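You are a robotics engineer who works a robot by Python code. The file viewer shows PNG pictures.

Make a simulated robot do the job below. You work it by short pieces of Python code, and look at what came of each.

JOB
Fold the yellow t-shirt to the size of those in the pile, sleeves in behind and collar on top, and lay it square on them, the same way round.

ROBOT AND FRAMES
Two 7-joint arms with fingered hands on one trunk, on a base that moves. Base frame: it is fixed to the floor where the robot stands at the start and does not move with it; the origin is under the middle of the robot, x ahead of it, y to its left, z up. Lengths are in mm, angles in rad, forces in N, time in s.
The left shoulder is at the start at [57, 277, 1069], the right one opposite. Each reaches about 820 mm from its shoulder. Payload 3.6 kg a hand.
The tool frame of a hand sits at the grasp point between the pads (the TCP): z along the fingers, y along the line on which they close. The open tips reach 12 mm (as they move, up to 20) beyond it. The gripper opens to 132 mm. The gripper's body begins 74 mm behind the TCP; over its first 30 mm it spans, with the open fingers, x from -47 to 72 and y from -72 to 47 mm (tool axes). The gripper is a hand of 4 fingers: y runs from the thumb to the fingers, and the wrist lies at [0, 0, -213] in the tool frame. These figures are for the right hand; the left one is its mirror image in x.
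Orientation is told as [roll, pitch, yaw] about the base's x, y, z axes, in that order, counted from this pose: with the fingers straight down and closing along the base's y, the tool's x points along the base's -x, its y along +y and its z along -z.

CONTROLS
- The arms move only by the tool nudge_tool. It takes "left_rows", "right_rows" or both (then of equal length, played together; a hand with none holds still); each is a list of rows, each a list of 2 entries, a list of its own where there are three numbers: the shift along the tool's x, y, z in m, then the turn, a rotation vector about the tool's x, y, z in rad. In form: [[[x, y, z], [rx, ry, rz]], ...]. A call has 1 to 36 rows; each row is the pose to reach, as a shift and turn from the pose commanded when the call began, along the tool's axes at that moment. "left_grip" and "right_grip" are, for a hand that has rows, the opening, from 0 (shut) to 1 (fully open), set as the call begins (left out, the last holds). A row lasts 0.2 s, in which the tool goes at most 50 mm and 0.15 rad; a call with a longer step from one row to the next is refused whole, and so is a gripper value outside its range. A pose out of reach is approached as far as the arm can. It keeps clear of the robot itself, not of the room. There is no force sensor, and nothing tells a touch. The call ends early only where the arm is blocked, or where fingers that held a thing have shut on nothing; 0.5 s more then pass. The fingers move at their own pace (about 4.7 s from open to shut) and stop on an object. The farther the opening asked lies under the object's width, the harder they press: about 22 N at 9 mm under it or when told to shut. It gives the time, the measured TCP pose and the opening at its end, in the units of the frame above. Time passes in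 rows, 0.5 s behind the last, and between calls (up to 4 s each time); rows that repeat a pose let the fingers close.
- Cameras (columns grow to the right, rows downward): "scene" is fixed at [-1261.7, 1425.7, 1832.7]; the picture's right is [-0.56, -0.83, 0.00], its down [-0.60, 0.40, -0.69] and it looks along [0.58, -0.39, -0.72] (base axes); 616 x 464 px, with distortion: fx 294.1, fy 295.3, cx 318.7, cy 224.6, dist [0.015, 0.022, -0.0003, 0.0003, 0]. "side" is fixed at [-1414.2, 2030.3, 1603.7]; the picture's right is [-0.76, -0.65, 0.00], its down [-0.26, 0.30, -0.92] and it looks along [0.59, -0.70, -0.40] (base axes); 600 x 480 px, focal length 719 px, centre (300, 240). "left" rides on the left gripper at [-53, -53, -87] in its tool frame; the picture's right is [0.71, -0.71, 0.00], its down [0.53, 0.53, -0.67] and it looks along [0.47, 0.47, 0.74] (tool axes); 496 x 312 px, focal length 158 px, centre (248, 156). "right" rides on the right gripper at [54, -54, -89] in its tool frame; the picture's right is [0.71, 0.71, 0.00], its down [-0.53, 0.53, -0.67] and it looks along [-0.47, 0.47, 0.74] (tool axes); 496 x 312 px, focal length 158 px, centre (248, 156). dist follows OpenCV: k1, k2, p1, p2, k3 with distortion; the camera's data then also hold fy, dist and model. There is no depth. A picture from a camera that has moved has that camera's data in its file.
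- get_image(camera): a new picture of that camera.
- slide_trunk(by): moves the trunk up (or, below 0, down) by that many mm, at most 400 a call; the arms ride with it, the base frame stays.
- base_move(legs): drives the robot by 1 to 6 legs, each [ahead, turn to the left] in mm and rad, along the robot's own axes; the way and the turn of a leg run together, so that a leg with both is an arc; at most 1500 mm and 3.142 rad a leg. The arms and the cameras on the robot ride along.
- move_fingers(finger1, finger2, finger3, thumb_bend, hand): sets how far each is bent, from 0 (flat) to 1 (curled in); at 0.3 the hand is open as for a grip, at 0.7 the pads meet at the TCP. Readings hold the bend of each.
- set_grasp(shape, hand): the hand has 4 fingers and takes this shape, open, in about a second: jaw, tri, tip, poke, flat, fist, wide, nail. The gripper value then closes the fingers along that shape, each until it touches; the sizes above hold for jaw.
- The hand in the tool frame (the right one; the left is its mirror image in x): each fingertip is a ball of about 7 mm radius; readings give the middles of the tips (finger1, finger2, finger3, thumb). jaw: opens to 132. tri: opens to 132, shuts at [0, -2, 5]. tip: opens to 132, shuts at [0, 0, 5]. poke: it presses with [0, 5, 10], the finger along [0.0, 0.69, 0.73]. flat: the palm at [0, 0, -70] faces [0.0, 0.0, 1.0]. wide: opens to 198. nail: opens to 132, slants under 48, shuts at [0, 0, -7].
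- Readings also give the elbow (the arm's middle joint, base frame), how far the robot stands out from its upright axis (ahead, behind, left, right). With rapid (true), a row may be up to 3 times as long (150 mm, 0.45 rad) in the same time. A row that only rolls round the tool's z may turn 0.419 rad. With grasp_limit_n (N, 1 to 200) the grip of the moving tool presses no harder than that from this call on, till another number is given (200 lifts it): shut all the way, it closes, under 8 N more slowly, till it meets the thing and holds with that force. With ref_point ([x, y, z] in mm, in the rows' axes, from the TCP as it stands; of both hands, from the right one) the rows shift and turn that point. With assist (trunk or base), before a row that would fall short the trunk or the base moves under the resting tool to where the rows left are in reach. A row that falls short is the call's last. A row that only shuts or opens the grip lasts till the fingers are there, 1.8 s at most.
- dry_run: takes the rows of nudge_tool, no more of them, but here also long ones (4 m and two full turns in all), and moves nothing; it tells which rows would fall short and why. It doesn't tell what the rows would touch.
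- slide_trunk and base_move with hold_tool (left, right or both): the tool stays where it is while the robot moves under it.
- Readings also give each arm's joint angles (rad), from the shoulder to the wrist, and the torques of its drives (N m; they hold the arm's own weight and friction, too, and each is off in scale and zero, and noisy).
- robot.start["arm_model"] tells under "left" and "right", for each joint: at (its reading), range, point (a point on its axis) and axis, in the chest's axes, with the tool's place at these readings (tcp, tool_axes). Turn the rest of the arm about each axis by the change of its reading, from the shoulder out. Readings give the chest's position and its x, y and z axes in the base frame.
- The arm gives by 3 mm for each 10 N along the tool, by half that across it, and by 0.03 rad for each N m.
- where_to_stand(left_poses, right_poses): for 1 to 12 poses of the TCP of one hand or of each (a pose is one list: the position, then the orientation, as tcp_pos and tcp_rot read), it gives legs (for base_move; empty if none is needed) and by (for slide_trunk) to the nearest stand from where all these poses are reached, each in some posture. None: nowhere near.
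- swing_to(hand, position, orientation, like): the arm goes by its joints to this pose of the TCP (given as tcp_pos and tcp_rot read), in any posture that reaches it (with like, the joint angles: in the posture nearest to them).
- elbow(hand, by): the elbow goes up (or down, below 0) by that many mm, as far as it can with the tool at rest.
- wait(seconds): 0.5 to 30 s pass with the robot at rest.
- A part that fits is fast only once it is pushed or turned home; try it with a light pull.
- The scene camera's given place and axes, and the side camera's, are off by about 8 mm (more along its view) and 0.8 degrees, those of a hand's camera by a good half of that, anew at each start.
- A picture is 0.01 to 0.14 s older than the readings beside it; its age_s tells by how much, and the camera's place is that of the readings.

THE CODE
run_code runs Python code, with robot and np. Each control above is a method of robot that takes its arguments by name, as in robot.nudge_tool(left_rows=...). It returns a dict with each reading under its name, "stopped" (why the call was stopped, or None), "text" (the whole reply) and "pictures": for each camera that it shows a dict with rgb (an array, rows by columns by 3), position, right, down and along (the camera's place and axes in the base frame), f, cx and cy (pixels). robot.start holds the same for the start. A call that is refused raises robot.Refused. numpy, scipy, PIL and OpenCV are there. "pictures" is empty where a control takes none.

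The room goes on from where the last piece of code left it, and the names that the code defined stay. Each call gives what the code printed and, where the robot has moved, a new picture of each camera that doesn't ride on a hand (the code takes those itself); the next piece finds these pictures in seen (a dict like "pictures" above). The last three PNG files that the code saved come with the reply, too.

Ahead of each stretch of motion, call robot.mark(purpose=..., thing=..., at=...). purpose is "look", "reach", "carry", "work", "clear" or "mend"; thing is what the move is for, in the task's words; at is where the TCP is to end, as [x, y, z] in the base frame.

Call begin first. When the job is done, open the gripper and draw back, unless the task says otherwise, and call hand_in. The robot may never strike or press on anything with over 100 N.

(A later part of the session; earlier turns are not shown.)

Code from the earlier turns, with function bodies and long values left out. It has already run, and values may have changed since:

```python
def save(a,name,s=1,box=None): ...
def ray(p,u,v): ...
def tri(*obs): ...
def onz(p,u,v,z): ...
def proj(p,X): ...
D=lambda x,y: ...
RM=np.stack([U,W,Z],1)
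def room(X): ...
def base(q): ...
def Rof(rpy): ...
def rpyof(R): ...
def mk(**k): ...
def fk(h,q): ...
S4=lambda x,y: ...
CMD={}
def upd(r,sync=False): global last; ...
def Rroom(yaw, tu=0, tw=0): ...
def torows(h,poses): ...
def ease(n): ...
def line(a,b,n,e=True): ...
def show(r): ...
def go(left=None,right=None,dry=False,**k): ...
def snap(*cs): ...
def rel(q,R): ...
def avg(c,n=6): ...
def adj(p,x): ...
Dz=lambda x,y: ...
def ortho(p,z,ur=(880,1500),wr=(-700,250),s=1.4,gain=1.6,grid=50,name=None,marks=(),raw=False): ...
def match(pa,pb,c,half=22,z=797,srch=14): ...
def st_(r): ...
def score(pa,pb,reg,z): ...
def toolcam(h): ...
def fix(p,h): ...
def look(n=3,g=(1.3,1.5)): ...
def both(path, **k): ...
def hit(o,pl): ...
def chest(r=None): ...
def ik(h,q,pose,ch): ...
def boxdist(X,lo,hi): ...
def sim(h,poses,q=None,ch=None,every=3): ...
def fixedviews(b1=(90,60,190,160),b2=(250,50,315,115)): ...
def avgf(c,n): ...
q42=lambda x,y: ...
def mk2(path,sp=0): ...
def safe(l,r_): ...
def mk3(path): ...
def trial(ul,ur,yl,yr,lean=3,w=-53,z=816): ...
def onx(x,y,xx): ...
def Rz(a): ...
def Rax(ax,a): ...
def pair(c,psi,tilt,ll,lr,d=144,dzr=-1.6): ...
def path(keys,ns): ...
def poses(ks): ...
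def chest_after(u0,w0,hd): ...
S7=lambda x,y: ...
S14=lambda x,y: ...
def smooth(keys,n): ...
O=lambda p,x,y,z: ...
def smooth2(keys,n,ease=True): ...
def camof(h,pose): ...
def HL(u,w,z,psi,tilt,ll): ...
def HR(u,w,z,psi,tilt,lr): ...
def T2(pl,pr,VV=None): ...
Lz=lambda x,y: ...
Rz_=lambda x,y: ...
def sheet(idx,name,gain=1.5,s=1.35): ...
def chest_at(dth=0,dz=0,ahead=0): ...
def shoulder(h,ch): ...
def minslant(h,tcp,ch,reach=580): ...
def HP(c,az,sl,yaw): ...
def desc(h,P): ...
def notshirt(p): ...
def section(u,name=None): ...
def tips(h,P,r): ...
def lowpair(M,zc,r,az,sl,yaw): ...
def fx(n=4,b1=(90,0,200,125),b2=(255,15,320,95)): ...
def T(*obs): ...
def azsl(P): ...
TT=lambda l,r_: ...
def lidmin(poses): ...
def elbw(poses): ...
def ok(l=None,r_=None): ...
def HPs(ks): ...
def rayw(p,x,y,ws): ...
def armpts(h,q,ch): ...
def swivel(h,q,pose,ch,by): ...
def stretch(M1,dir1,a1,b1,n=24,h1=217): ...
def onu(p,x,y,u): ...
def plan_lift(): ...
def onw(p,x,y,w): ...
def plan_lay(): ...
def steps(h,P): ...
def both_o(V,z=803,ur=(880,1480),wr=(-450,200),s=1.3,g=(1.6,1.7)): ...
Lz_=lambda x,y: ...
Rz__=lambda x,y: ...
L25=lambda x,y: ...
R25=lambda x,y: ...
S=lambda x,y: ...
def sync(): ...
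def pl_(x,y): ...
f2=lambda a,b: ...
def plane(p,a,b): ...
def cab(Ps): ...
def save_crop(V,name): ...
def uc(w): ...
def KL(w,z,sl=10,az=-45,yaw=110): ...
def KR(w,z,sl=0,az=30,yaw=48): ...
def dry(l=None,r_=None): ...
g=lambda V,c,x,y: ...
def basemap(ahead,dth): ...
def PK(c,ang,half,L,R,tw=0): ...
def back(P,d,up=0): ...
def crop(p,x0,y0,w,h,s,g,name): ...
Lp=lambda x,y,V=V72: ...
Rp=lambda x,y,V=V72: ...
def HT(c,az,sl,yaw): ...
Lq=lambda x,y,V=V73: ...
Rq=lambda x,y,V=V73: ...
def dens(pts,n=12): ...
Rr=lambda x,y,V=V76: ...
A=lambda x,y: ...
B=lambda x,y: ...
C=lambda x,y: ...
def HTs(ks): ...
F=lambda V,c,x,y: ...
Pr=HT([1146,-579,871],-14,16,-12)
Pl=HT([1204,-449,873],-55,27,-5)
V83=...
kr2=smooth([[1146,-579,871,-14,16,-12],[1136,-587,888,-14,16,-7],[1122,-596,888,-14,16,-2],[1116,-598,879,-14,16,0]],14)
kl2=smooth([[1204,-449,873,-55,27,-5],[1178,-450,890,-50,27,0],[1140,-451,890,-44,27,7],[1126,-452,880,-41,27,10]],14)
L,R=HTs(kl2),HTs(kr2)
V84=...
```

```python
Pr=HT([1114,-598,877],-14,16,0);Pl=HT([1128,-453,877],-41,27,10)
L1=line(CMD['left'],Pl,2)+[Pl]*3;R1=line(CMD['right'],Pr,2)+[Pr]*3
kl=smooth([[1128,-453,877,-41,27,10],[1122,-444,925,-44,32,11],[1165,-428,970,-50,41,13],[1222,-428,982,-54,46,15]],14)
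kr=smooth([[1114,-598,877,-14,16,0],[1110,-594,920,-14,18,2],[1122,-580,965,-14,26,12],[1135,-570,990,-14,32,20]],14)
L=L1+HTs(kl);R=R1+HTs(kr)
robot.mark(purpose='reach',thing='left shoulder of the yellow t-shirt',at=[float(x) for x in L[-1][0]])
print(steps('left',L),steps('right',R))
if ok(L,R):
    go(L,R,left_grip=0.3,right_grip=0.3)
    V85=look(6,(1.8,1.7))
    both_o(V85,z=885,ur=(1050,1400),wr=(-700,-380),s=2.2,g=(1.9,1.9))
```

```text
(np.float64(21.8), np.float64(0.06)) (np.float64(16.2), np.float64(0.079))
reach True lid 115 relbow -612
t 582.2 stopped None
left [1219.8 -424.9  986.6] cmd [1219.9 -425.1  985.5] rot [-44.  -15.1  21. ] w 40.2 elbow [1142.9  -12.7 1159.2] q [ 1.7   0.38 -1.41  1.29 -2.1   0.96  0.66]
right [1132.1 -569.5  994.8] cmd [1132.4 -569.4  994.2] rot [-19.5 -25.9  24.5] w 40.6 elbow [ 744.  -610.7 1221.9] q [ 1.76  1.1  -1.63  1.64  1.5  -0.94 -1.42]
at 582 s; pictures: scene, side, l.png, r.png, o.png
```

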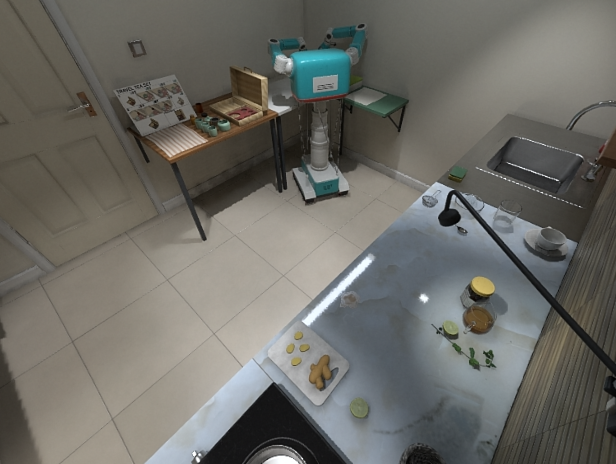

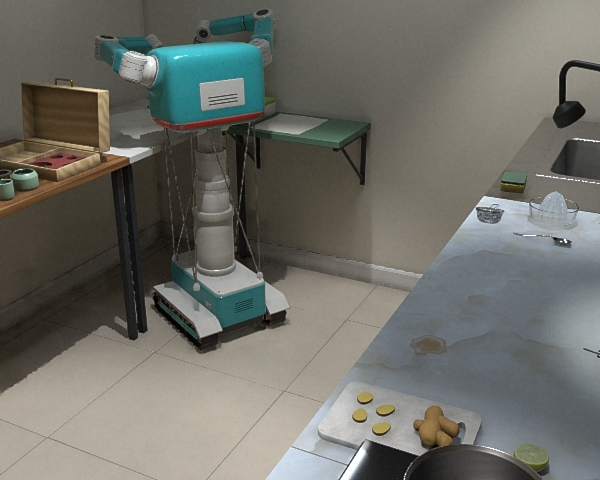

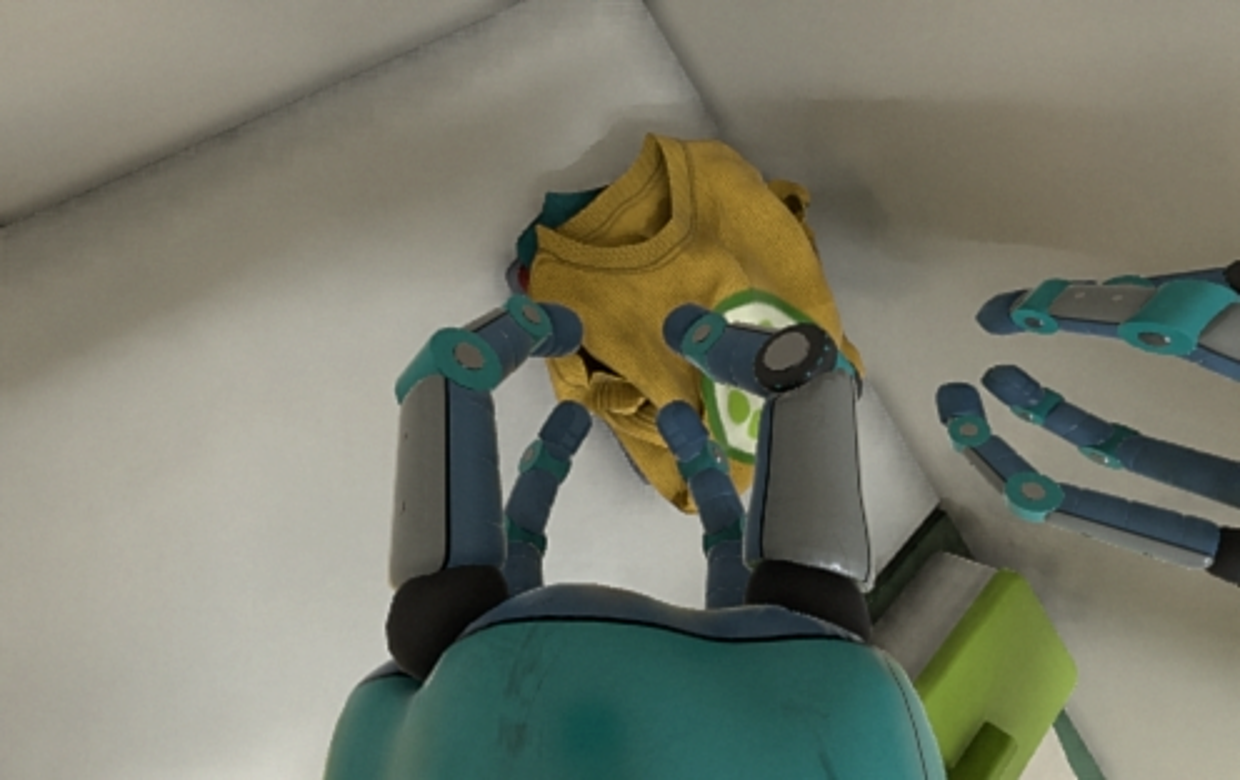

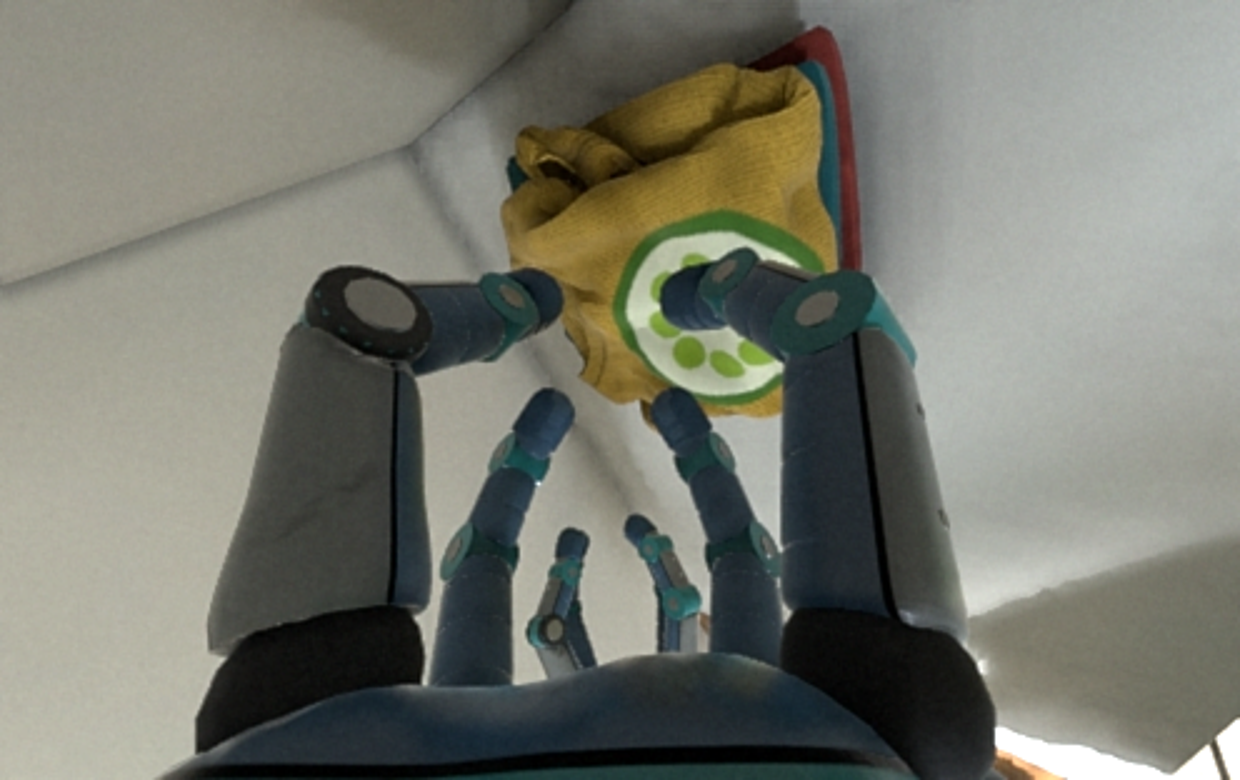

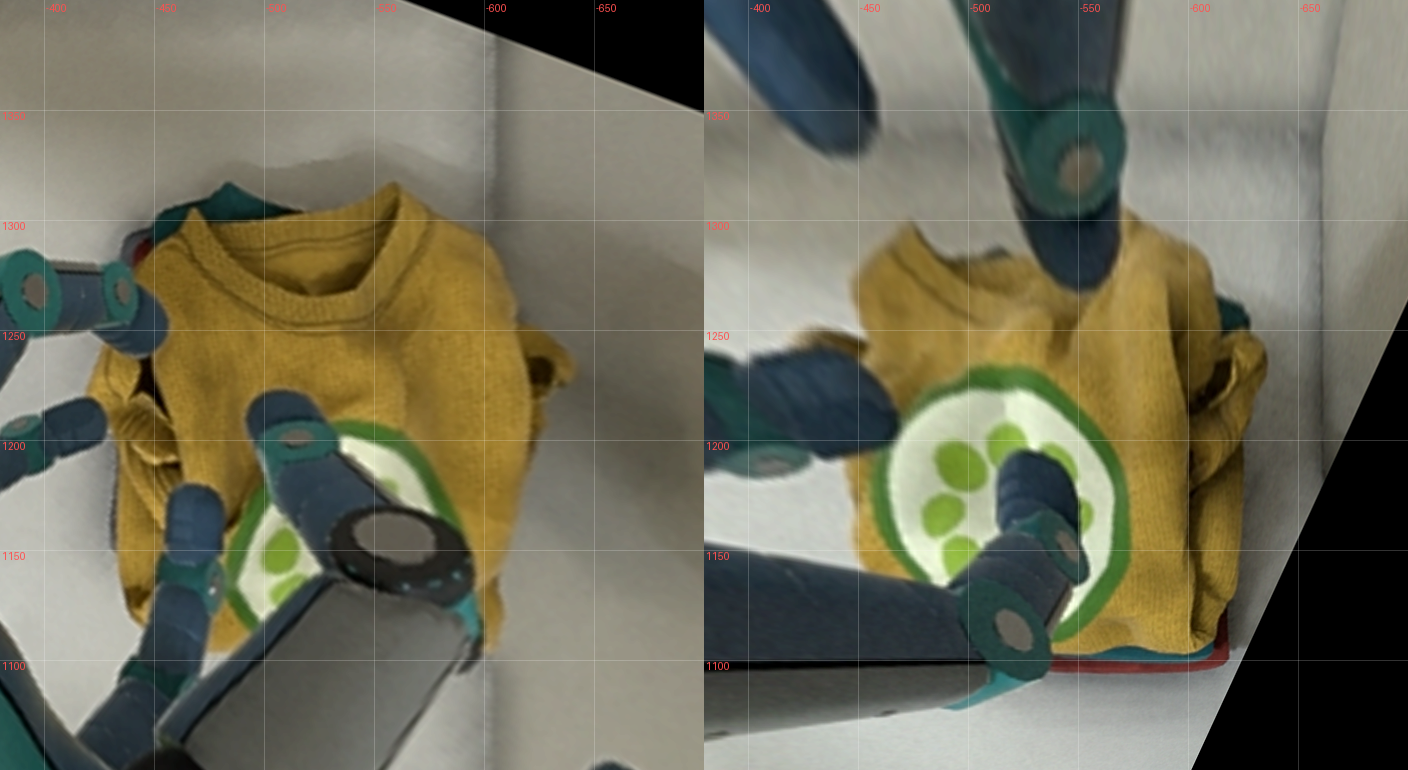

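```python
crop(V85['left'],195,40,160,175,7,2.4,'l.png')
crop(V85['right'],185,0,180,180,6,2.0,'r.png')
```

```text
at 582 s; pictures: l.png, r.png
```

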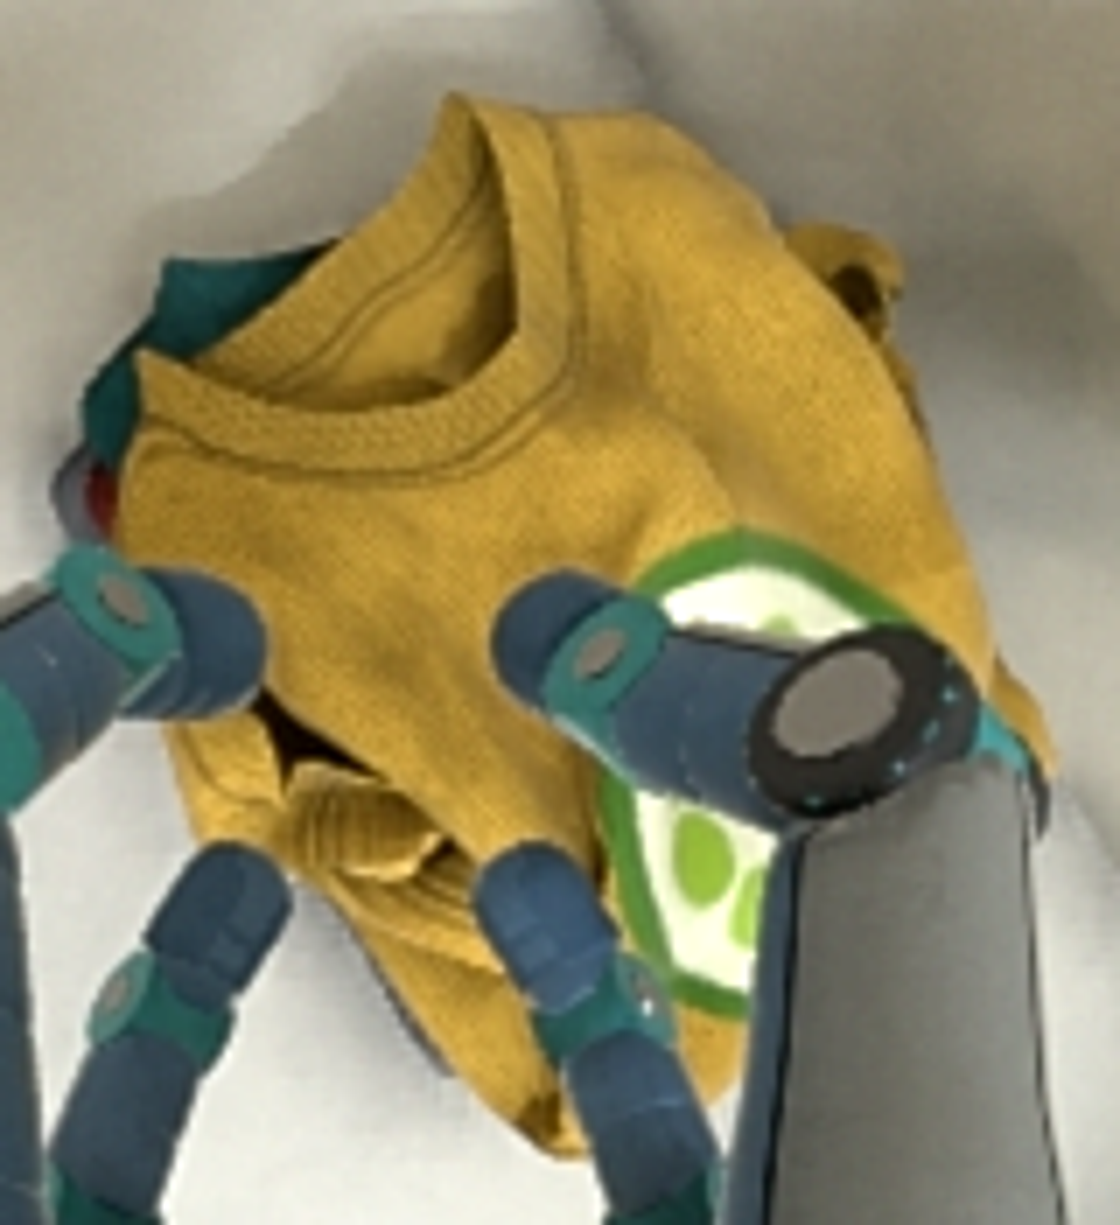

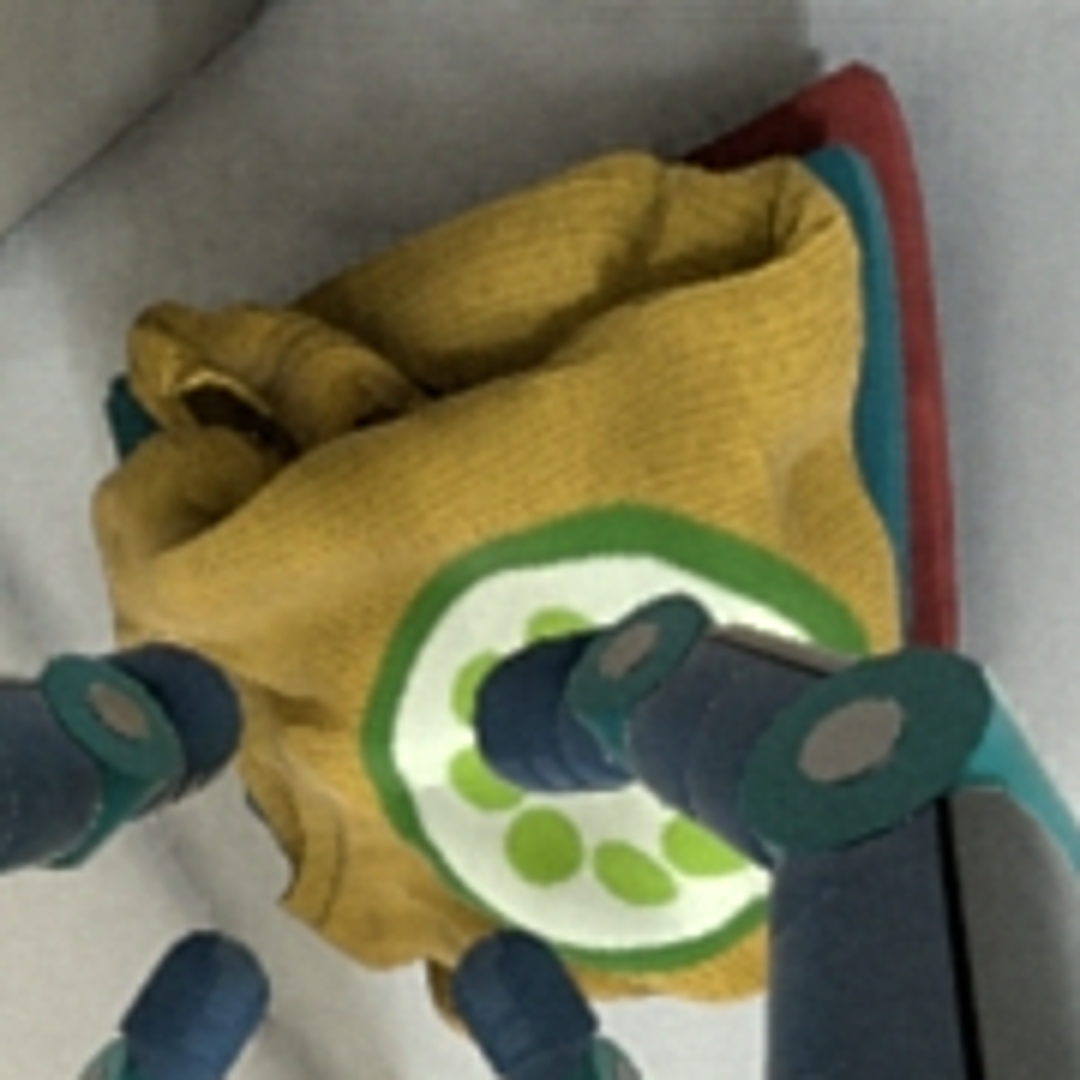

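```python
A=lambda x,y:(V85['left'],195+(x+.5)/7-.5,40+(y+.5)/7-.5)
B=lambda x,y:(V85['right'],185+(x+.5)/6-.5,(y+.5)/6-.5)
print('Lneck',T(A(140,350),B(283,903)))
print('Lsh',T(A(125,560),B(375,968)))
print('Rsh',T(A(655,115),B(95,495)),T(A(770,215),B(180,432)))
print('ringtop',T(A(740,530),B(368,770)))
print('hemR',T(A(900,270),B(165,303)))
print('Rcorner',T(A(1055,760),B(845,215)))
print('hemL',T(A(190,830),B(455,1025)),T(A(165,730),B(432,975)))
print('spot',T(A(703,860),B(633,872)),T(A(703,860),B(705,850)),T(A(703,860),B(545,845)))
for z in (860,875,890,905):print(z,'Rneck',room(onz(*A(455,92),z)).round()[:2],'Lcorner',room(onz(*A(560,1160),z)).round()[:2],'hemL',room(onz(*A(190,830),z)).round()[:2],'Redge',room(onz(*B(630,150),z)).round()[:2],'front neck',room(onz(*A(450,395),z)).round()[:2])
print('teal Lneck',room(onz(*A(165,260),855)).round(),'teal Lsh',room(onz(*A(85,400),850)).round(),'teal Rsh',room(onz(*B(112,380),850)).round())
```

```text
Lneck (array([1308., -470.,  878.]), [0.7, 0.7])
Lsh (array([1276., -442.,  879.]), [0.9, 0.9])
Rsh (array([1294., -609.,  876.]), [0.6, 0.6]) (array([1257., -616.,  878.]), [4.9, 4.9])
ringtop (array([1208., -540.,  912.]), [1.5, 1.5])
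hemR (array([1230., -636.,  887.]), [1.2, 1.2])
Rcorner (array([1106., -604.,  884.]), [1.6, 1.6])
hemL (array([1233., -426.,  890.]), [10.4, 10.4]) (array([1250., -434.,  875.]), [8.1, 8.1])
spot (array([1157., -501.,  899.]), [1.0, 1.0]) (array([1148., -502.,  890.]), [4.4, 4.4]) (array([1165., -505.,  904.]), [10.7, 10.7])
860 Rneck [1327. -579.] Lcorner [1107. -445.] hemL [1223. -422.] Redge [1141. -622.] front neck [1269. -533.]
875 Rneck [1321. -567.] Lcorner [1115. -442.] hemL [1224. -420.] Redge [1135. -622.] front neck [1267. -524.]
890 Rneck [1316. -556.] Lcorner [1123. -439.] hemL [1225. -418.] Redge [1129. -622.] front neck [1265. -516.]
905 Rneck [1311. -545.] Lcorner [1131. -436.] hemL [1226. -417.] Redge [1123. -621.] front neck [1264. -508.]
teal Lneck [1329. -495.  855.] teal Lsh [1314. -462.  850.] teal Rsh [1295. -631.  850.]
at 582 s; pictures: none, as the robot has not moved
```

```python
kl=smooth([[1222,-428,982,-54,46,15],[1230,-400,935,-64,45,-8],[1238,-408,885,-72,44,-27]],11)
L=HTs(kl)
Pp=HT([1243,-458,885],-72,44,-27)
print(steps('left',L),tips('left',L[-1],29),tips('left',Pp,29));desc('left',Pp)
robot.mark(purpose='reach',thing='left edge of the yellow t-shirt',at=[float(x) for x in L[-1][0]])
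if ok(L+line(L[-1],Pp,6),None):
    go(L,None,left_grip=0.33)
    V86=look(6,(1.8,1.7))
```

```text
(np.float64(14.0), np.float64(0.095)) [[1262. -416.  899.]
 [1253. -388.  871.]
 [1214. -400.  871.]
 [1223. -428.  899.]] [[1267. -466.  899.]
 [1258. -438.  871.]
 [1219. -450.  871.]
 [1228. -478.  899.]]
left z [ 0.21 -0.66 -0.72] cam [1240. -449. 1005.] wrist [1196. -314. 1042.] tips30 [[1268.0, -466.0, 900.0], [1258.0, -437.0, 870.0], [1218.0, -450.0, 870.0], [1228.0, -479.0, 900.0]]
reach True lid 113 relbow 0
t 584.9 stopped None
left [1236.8 -404.3  889.4] cmd [1236.9 -404.7  888.6] rot [-34.3 -29.2 -17.8] w 44.1 elbow [1159.5   16.2 1114. ] q [ 1.56  0.44 -1.52  1.22 -1.87  0.61 -0.25]
right [1132.2 -569.4  995.2] cmd [1132.4 -569.4  994.2] rot [-19.5 -25.9  24.5] w 40.6 elbow [ 744.  -610.7 1221.9] q [ 1.76  1.1  -1.63  1.63  1.5  -0.94 -1.42]
at 585 s; pictures: scene, side, l.png, r.png
```

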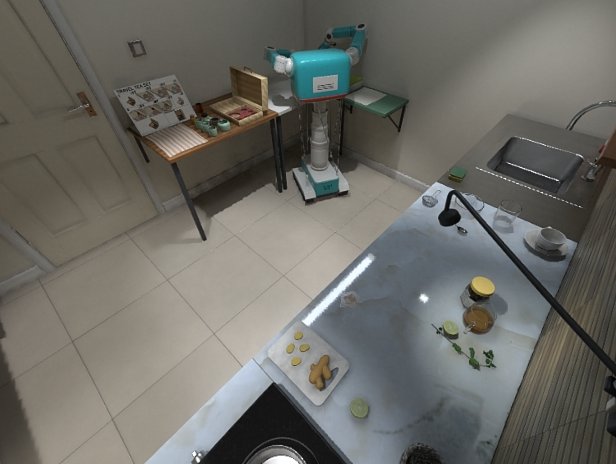

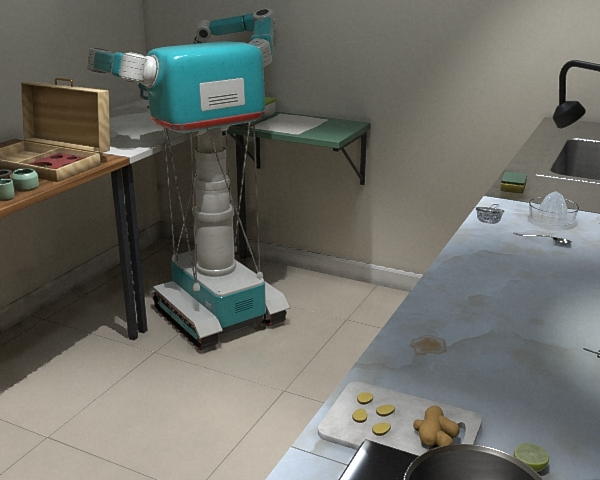

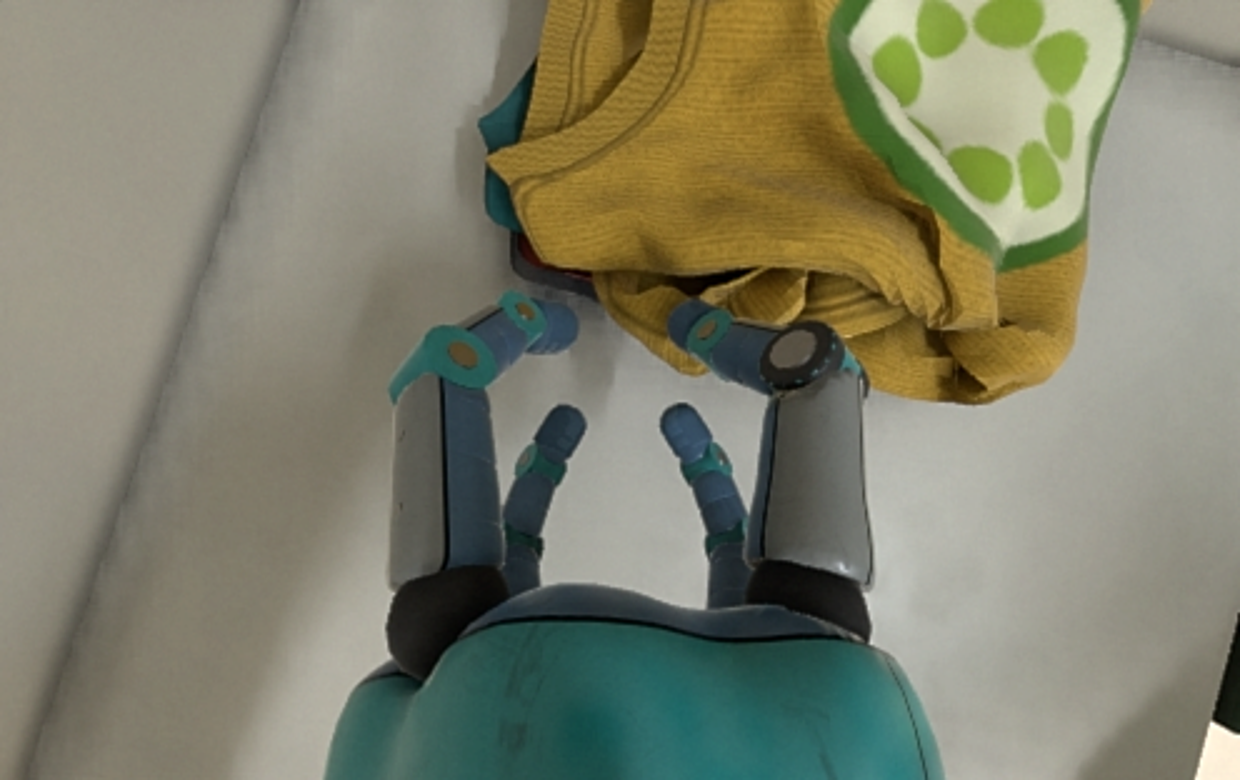

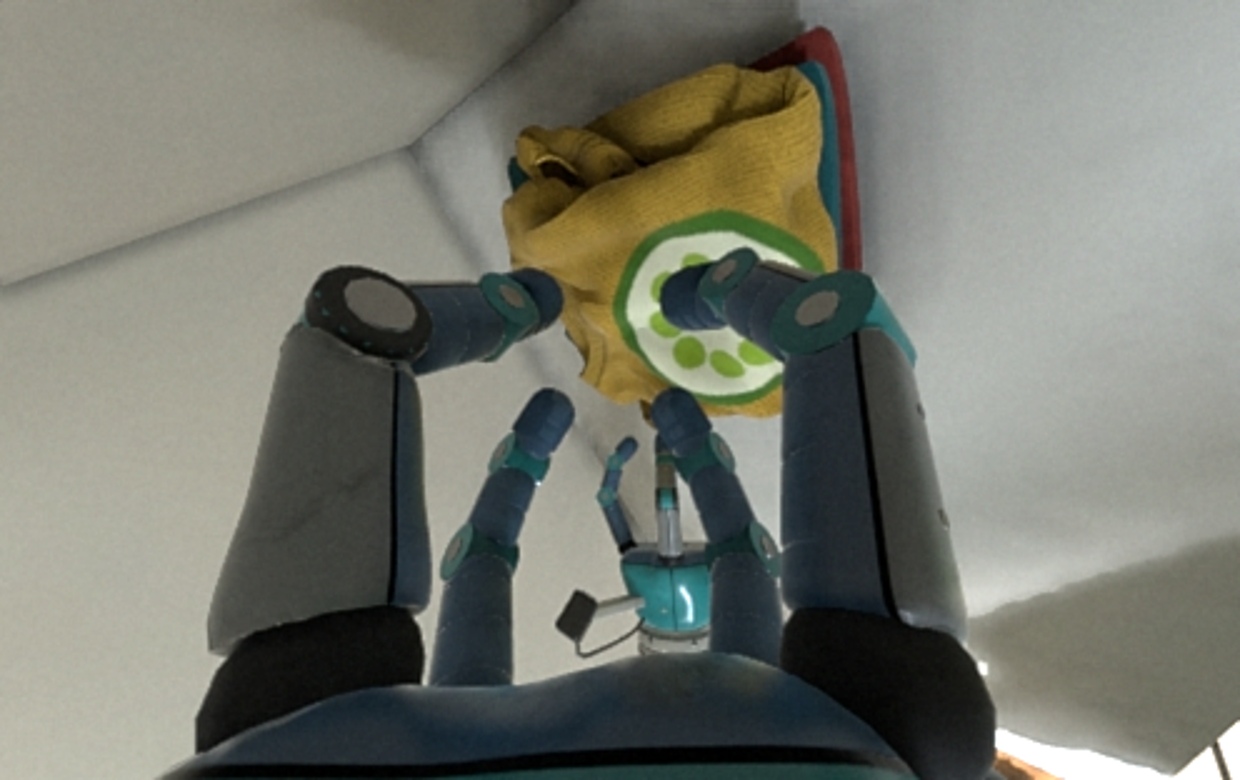

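```python
crop(V86['left'],185,40,260,135,5,2.3,'l.png')
G=lambda x,y:(V86['left'],185+(x+.5)/5-.5,40+(y+.5)/5-.5)
f=lambda x,y:F(V86,'left',x,y)
print('bulge',T(f(700,375),A(195,838)),T(f(700,375),A(215,850)))
print('hem far',T(f(593,275),B(432,965)))
print('cuff',T(f(808,272),A(440,835)),T(f(790,318),A(405,878)),T(f(700,297),A(290,770)))
print('Lsh',T(f(540,262),A(125,560)),T(f(487,157),A(140,350)))
print('Lcorner',T(f(985,400),A(545,1140)))
print('edge top half',T(f(680,277),A(300,715)),T(f(860,280),A(480,860)))
```

```text
bulge (array([1229., -409.,  968.]), [1.0, 1.0]) (array([1223., -414.,  933.]), [1.3, 1.3])
hem far (array([1259., -442.,  873.]), [1.7, 1.7])
cuff (array([1194., -458.,  894.]), [0.1, 0.1]) (array([1184., -454.,  860.]), [0.6, 0.6]) (array([1223., -441.,  890.]), [0.0, 0.0])
Lsh (array([1275., -439.,  885.]), [1.4, 1.4]) (array([1310., -472.,  872.]), [0.2, 0.2])
Lcorner (array([1128., -438.,  888.]), [0.5, 0.5])
edge top half (array([1229., -460.,  849.]), [0.1, 0.1]) (array([1188., -454.,  910.]), [2.6, 2.6])
at 585 s; pictures: l.png
```

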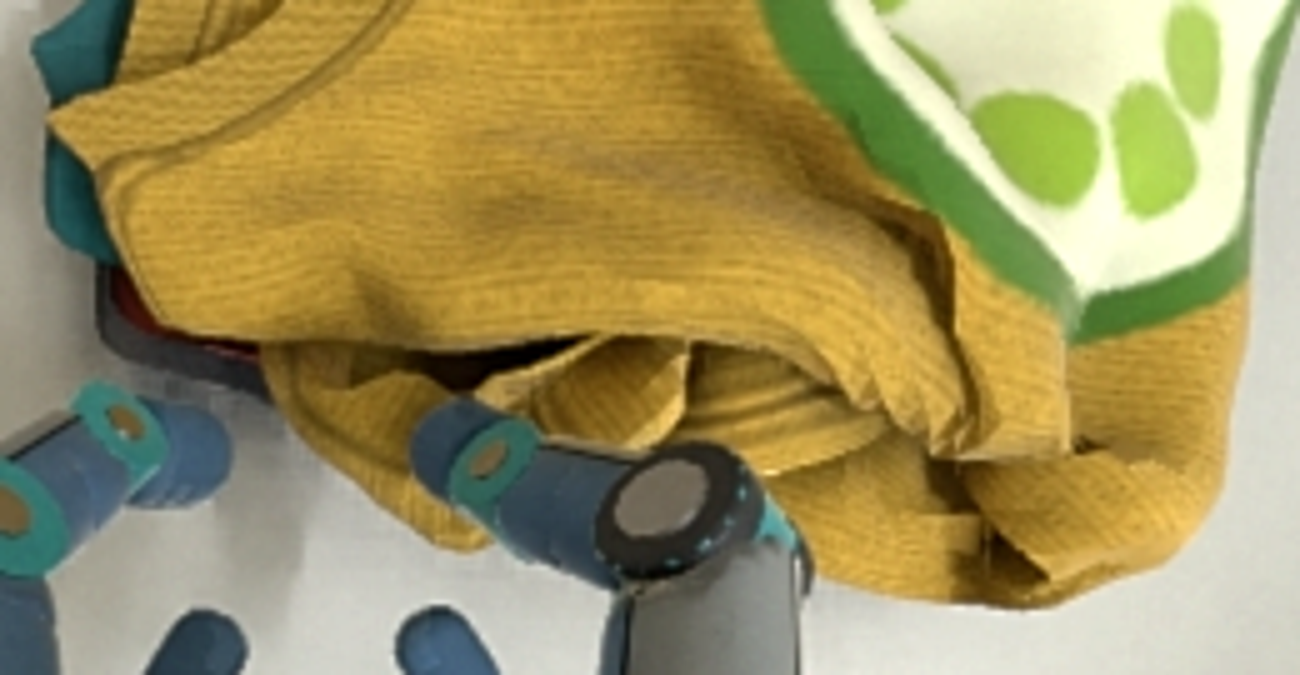

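```python
Pp=HT([1240,-460,884],-75,44,-30)
L=line(CMD['left'],Pp,9)
print(tips('left',Pp,29))
robot.mark(purpose='work',thing='left edge of the yellow t-shirt, pushed in line with the pile',at=[float(x) for x in Pp[0]])
if ok(L,None):
    go(L,None)
    V87=look(6,(1.8,1.7))
```

```text
[[1264. -469.  898.]
 [1256. -440.  870.]
 [1216. -451.  870.]
 [1224. -480.  898.]]
reach True lid 113 relbow 0
t 587.1 stopped None
left [1239.3 -455.7  889.1] cmd [1239.1 -456.6  887.6] rot [-34.2 -29.3 -20.7] w 44.1 elbow [1125.4  -38.1 1095. ] q [ 1.55  0.22 -1.44  0.85 -1.64  0.63 -0.62]
right [1131.9 -568.9  995.5] cmd [1132.4 -569.4  994.2] rot [-19.6 -25.9  24.5] w 40.6 elbow [ 744.  -610.7 1221.9] q [ 1.76  1.1  -1.63  1.63  1.5  -0.94 -1.42]
at 587 s; pictures: scene, side, l.png, r.png
```

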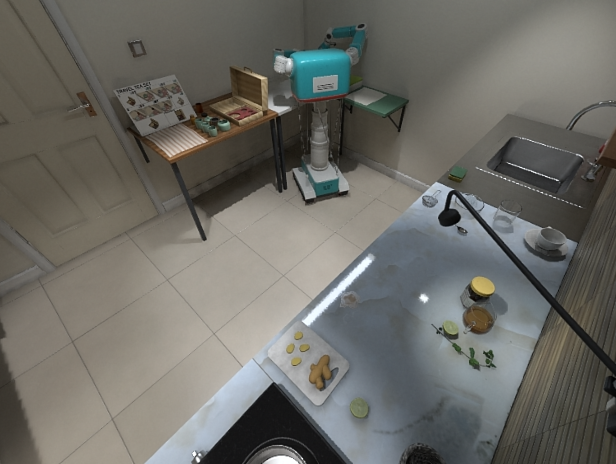

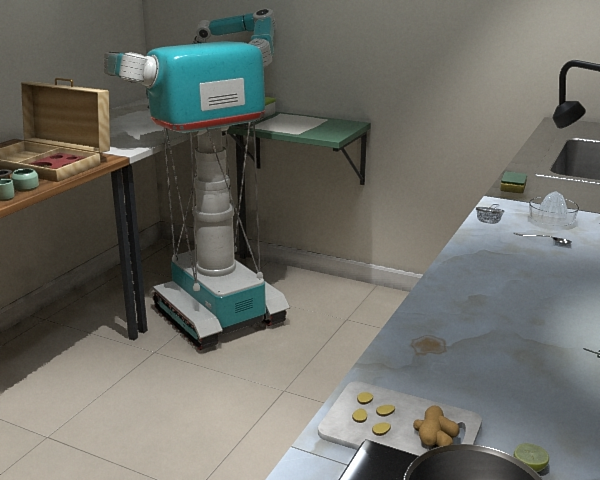

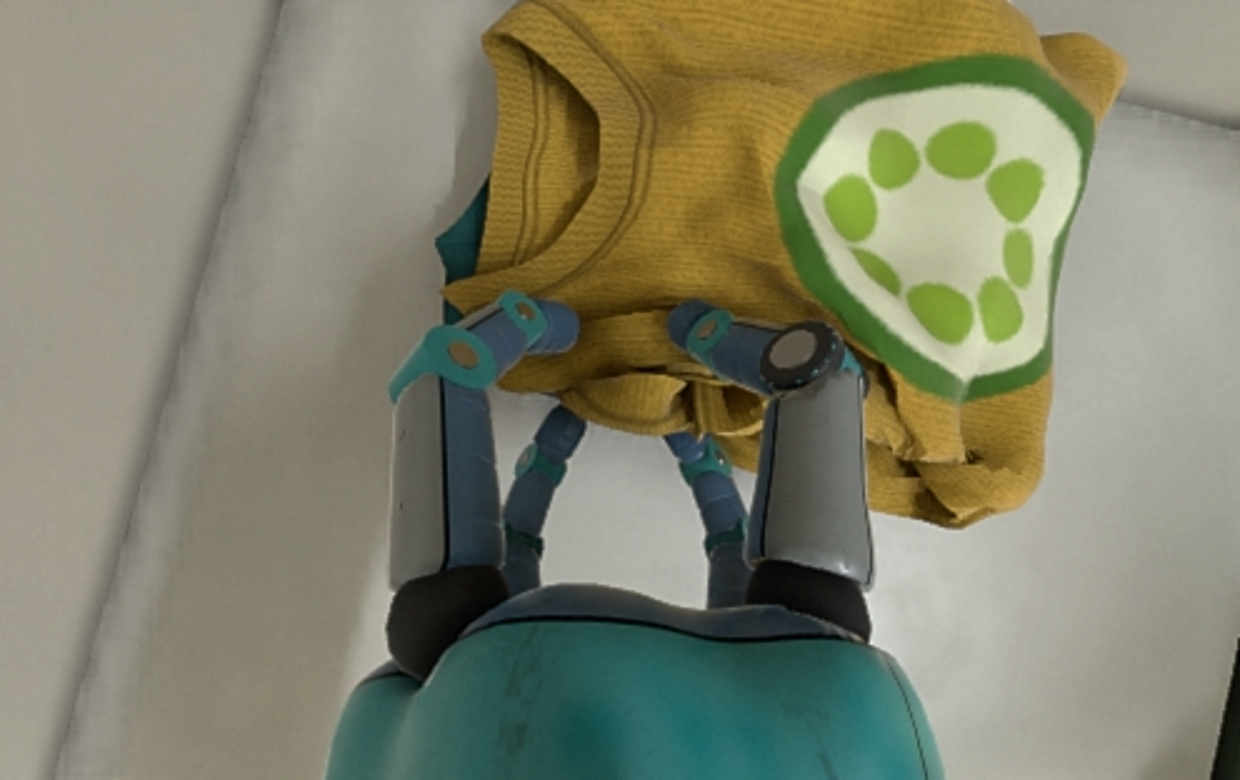

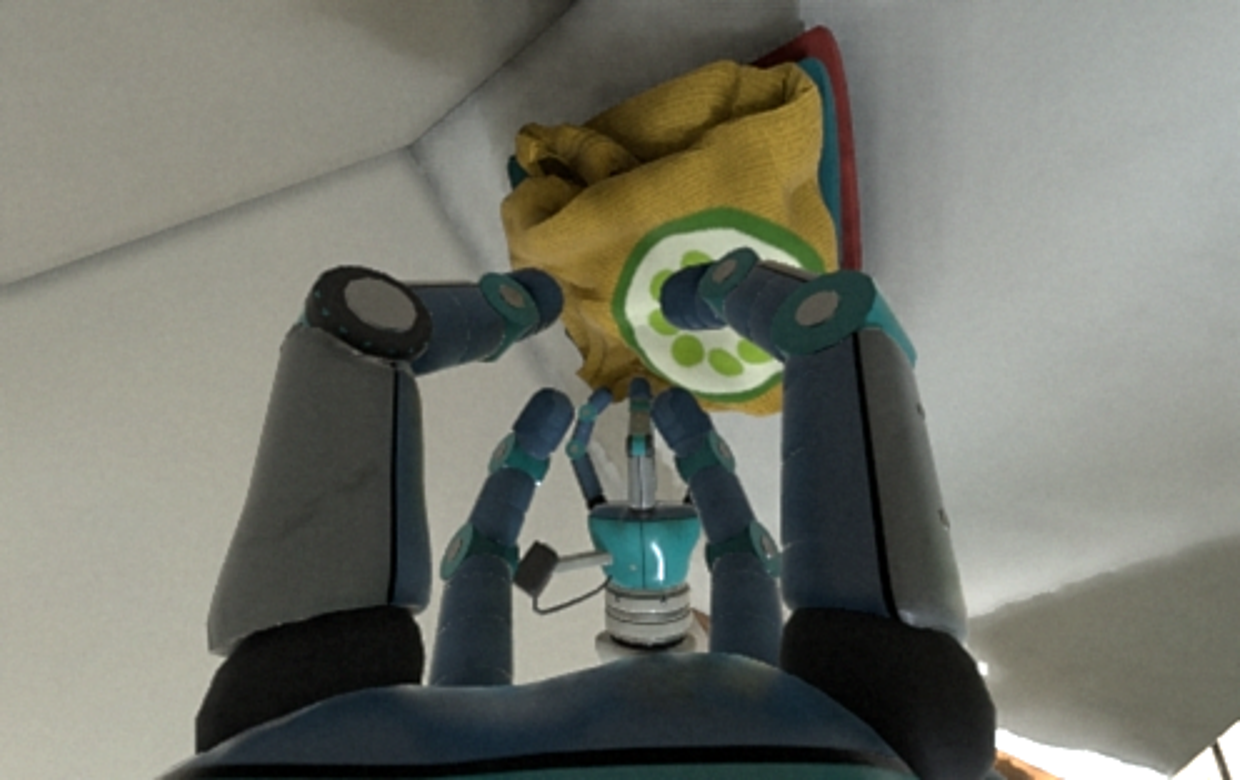

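```python
kl=smooth([[1240,-460,884,-75,44,-30],[1234,-425,890,-73,44,-28],[1232,-408,935,-67,45,-20],[1235,-410,985,-62,46,-12]],12)
L=HTs(kl)
robot.mark(purpose='clear',thing='left edge of the yellow t-shirt',at=[float(x) for x in L[-1][0]])
if ok(L,None):
    go(L,None)
    V88=look(6,(1.8,1.7))
    both_o(V88,z=885,ur=(1050,1400),wr=(-700,-380),s=2.2,g=(1.9,1.9))
```

```text
reach True lid 113 relbow 0
t 590.0 stopped None
left [1233.5 -406.7  989.6] cmd [1233.3 -406.8  988.5] rot [-38.1 -27.5  -2.5] w 44.5 elbow [1156.5   16.2 1175.1] q [ 1.73  0.49 -1.48  1.33 -1.94  0.8   0.14]
right [1132.  -569.2  995.3] cmd [1132.4 -569.4  994.2] rot [-19.5 -25.9  24.5] w 40.6 elbow [ 744.  -610.7 1221.9] q [ 1.76  1.1  -1.63  1.63  1.5  -0.94 -1.42]
at 590 s; pictures: scene, side, l.png, r.png, o.png
```

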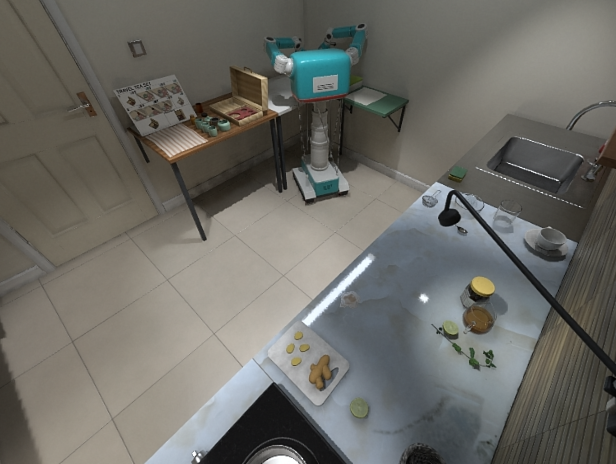

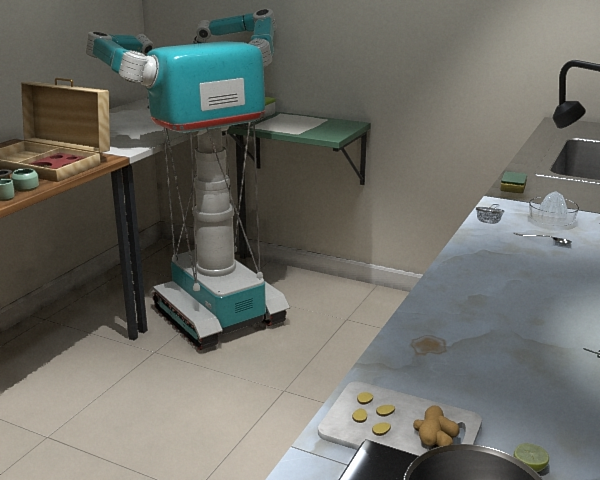

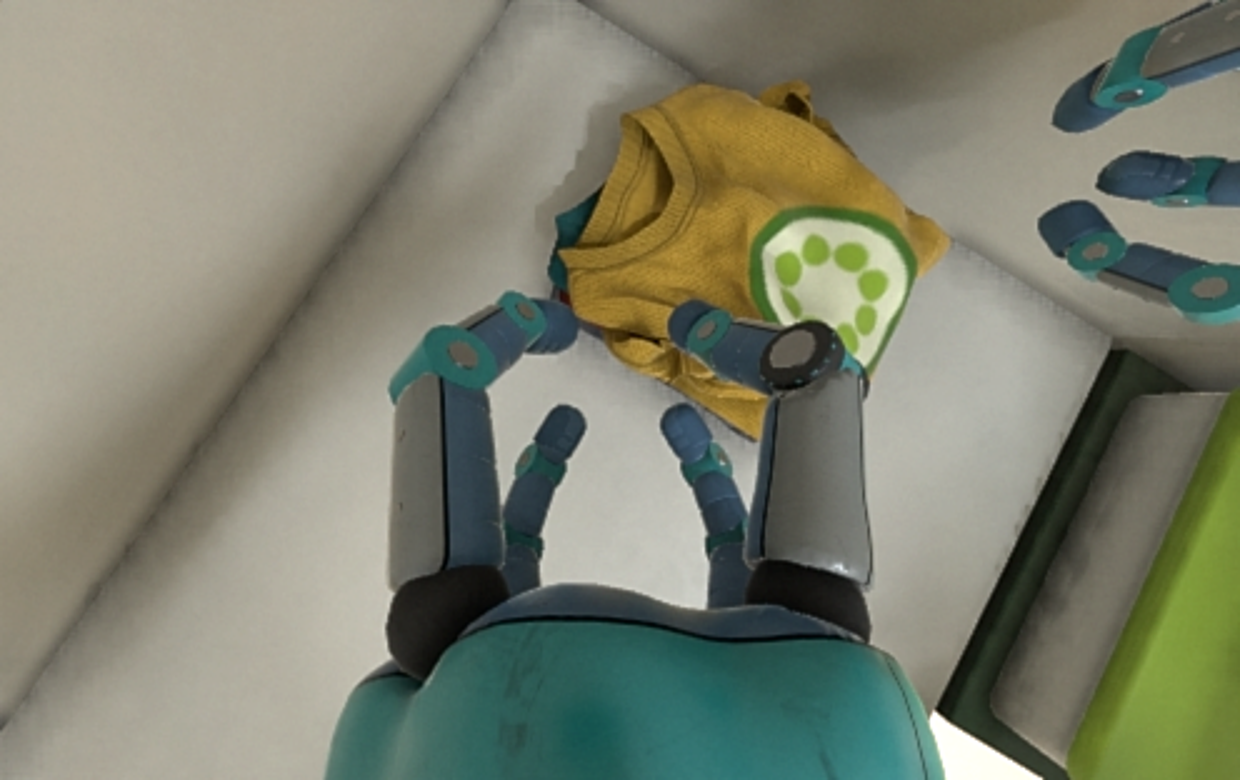

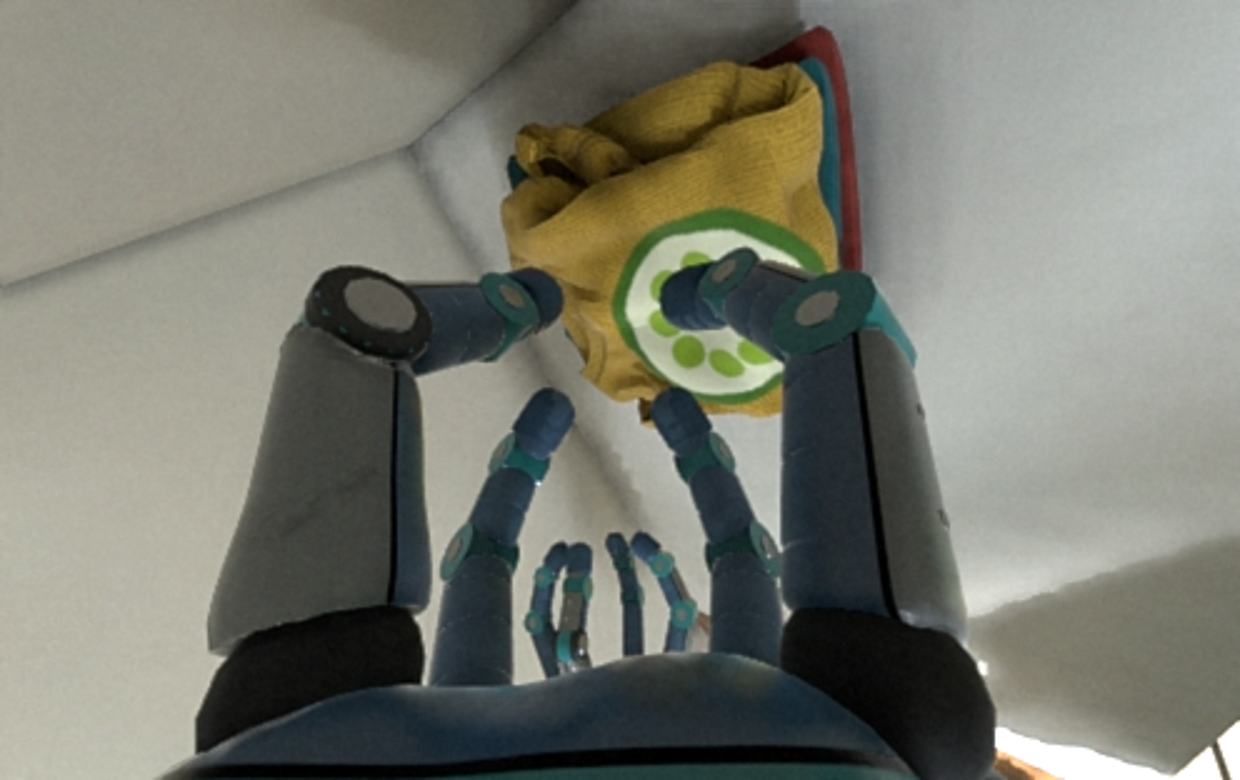

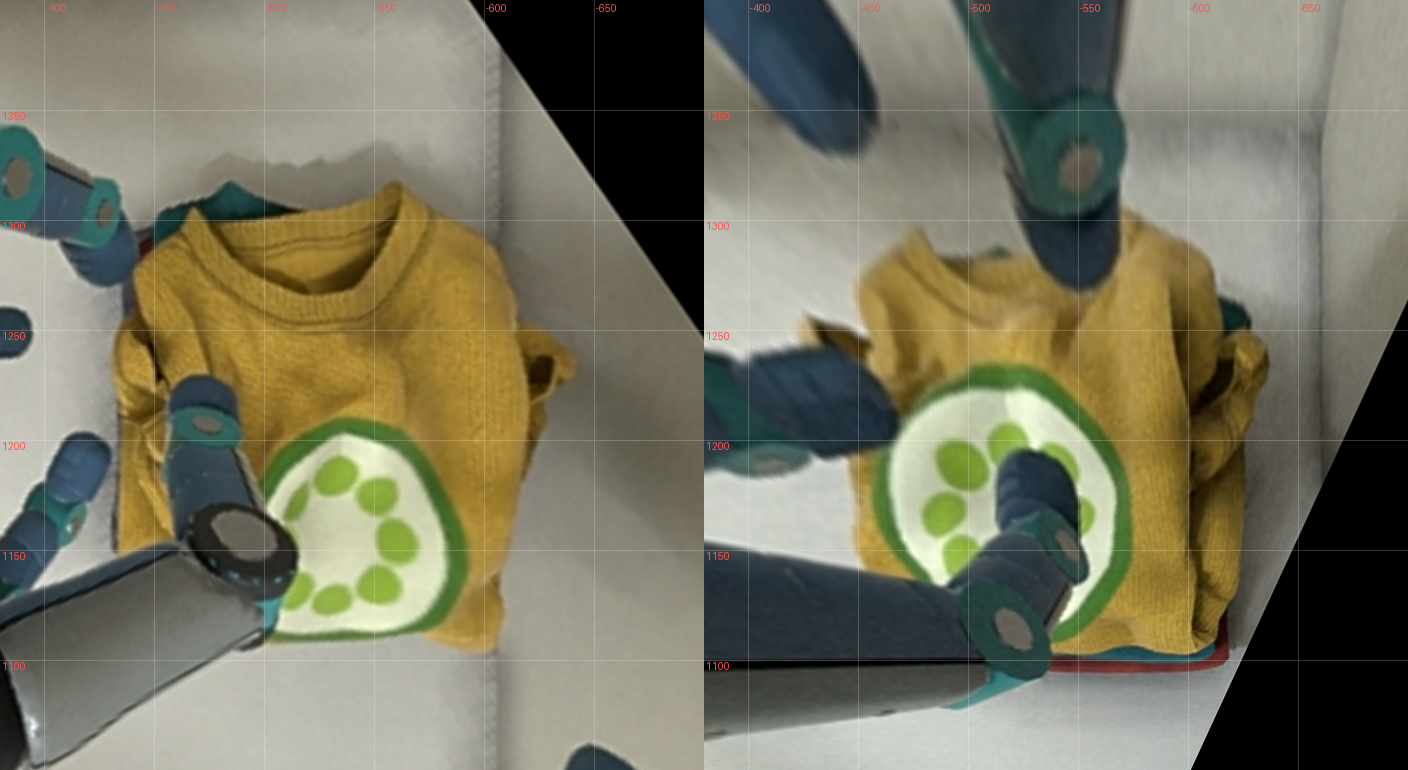

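```python
from scipy.ndimage import map_coordinates, gaussian_filter, uniform_filter
def samp(p,U,W,z):
    X=np.stack([U.ravel(),W.ravel(),np.full(U.size,z)],1)@RM.T
    d=X-np.array(p['position']);a=d@np.array(p['along']);x=p['f']*(d@np.array(p['right']))/a+p['cx'];y=p['f']*(d@np.array(p['down']))/a+p['cy']
    g=np.log(p['rgb'].astype(float)[...,:2].mean(2)+5)
    return map_coordinates(g,[y,x],order=1,mode='nearest').reshape(U.shape)
def height(pa,pb,u,w,h=12):
    U,W=np.meshgrid(np.arange(u-h,u+h+.1,1.),np.arange(w-h,w+h+.1,1.));best=[]
    for z in np.arange(855,930,1.):
        a=samp(pa,U,W,z);b=samp(pb,U,W,z);a=gaussian_filter(a,.8)-gaussian_filter(a,6);b=gaussian_filter(b,.8)-gaussian_filter(b,6)
        best.append((np.corrcoef(a.ravel(),b.ravel())[0,1],z))
    c,z=max(best);return int(z),round(c,2)
for u in (1275,1255,1235,1215):
    print(u,[(w,height(V88['left'],V87['left'],u,w)) for w in (-485,-505,-525,-545,-565,-585)])
print(T(F(V88,'left',696,178),F(V87,'left',652,105)),T(F(V88,'left',672,180),F(V87,'left',600,120)),T(F(V88,'left',622,118),F(V87,'left',483,38)))
```

```text
1275 [(-485, (883, np.float64(0.46))), (-505, (858, np.float64(0.92))), (-525, (861, np.float64(0.96))), (-545, (862, np.float64(0.95))), (-565, (891, np.float64(0.91))), (-585, (879, np.float64(0.69)))]
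1255 [(-485, (912, np.float64(0.14))), (-505, (881, np.float64(0.83))), (-525, (867, np.float64(0.92))), (-545, (901, np.float64(0.87))), (-565, (893, np.float64(0.83))), (-585, (873, np.float64(0.58)))]
1235 [(-485, (877, np.float64(0.28))), (-505, (867, np.float64(0.76))), (-525, (909, np.float64(0.95))), (-545, (907, np.float64(0.9))), (-565, (897, np.float64(0.8))), (-585, (880, np.float64(0.52)))]
1215 [(-485, (924, np.float64(0.24))), (-505, (910, np.float64(0.92))), (-525, (905, np.float64(0.99))), (-545, (905, np.float64(0.99))), (-565, (897, np.float64(0.86))), (-585, (885, np.float64(0.65)))]
(array([1258., -555.,  879.]), [3.2, 3.2]) (array([1275., -557.,  862.]), [0.8, 0.8]) (array([1322., -568.,  873.]), [0.9, 0.9])
at 590 s; pictures: none, as the robot has not moved
```

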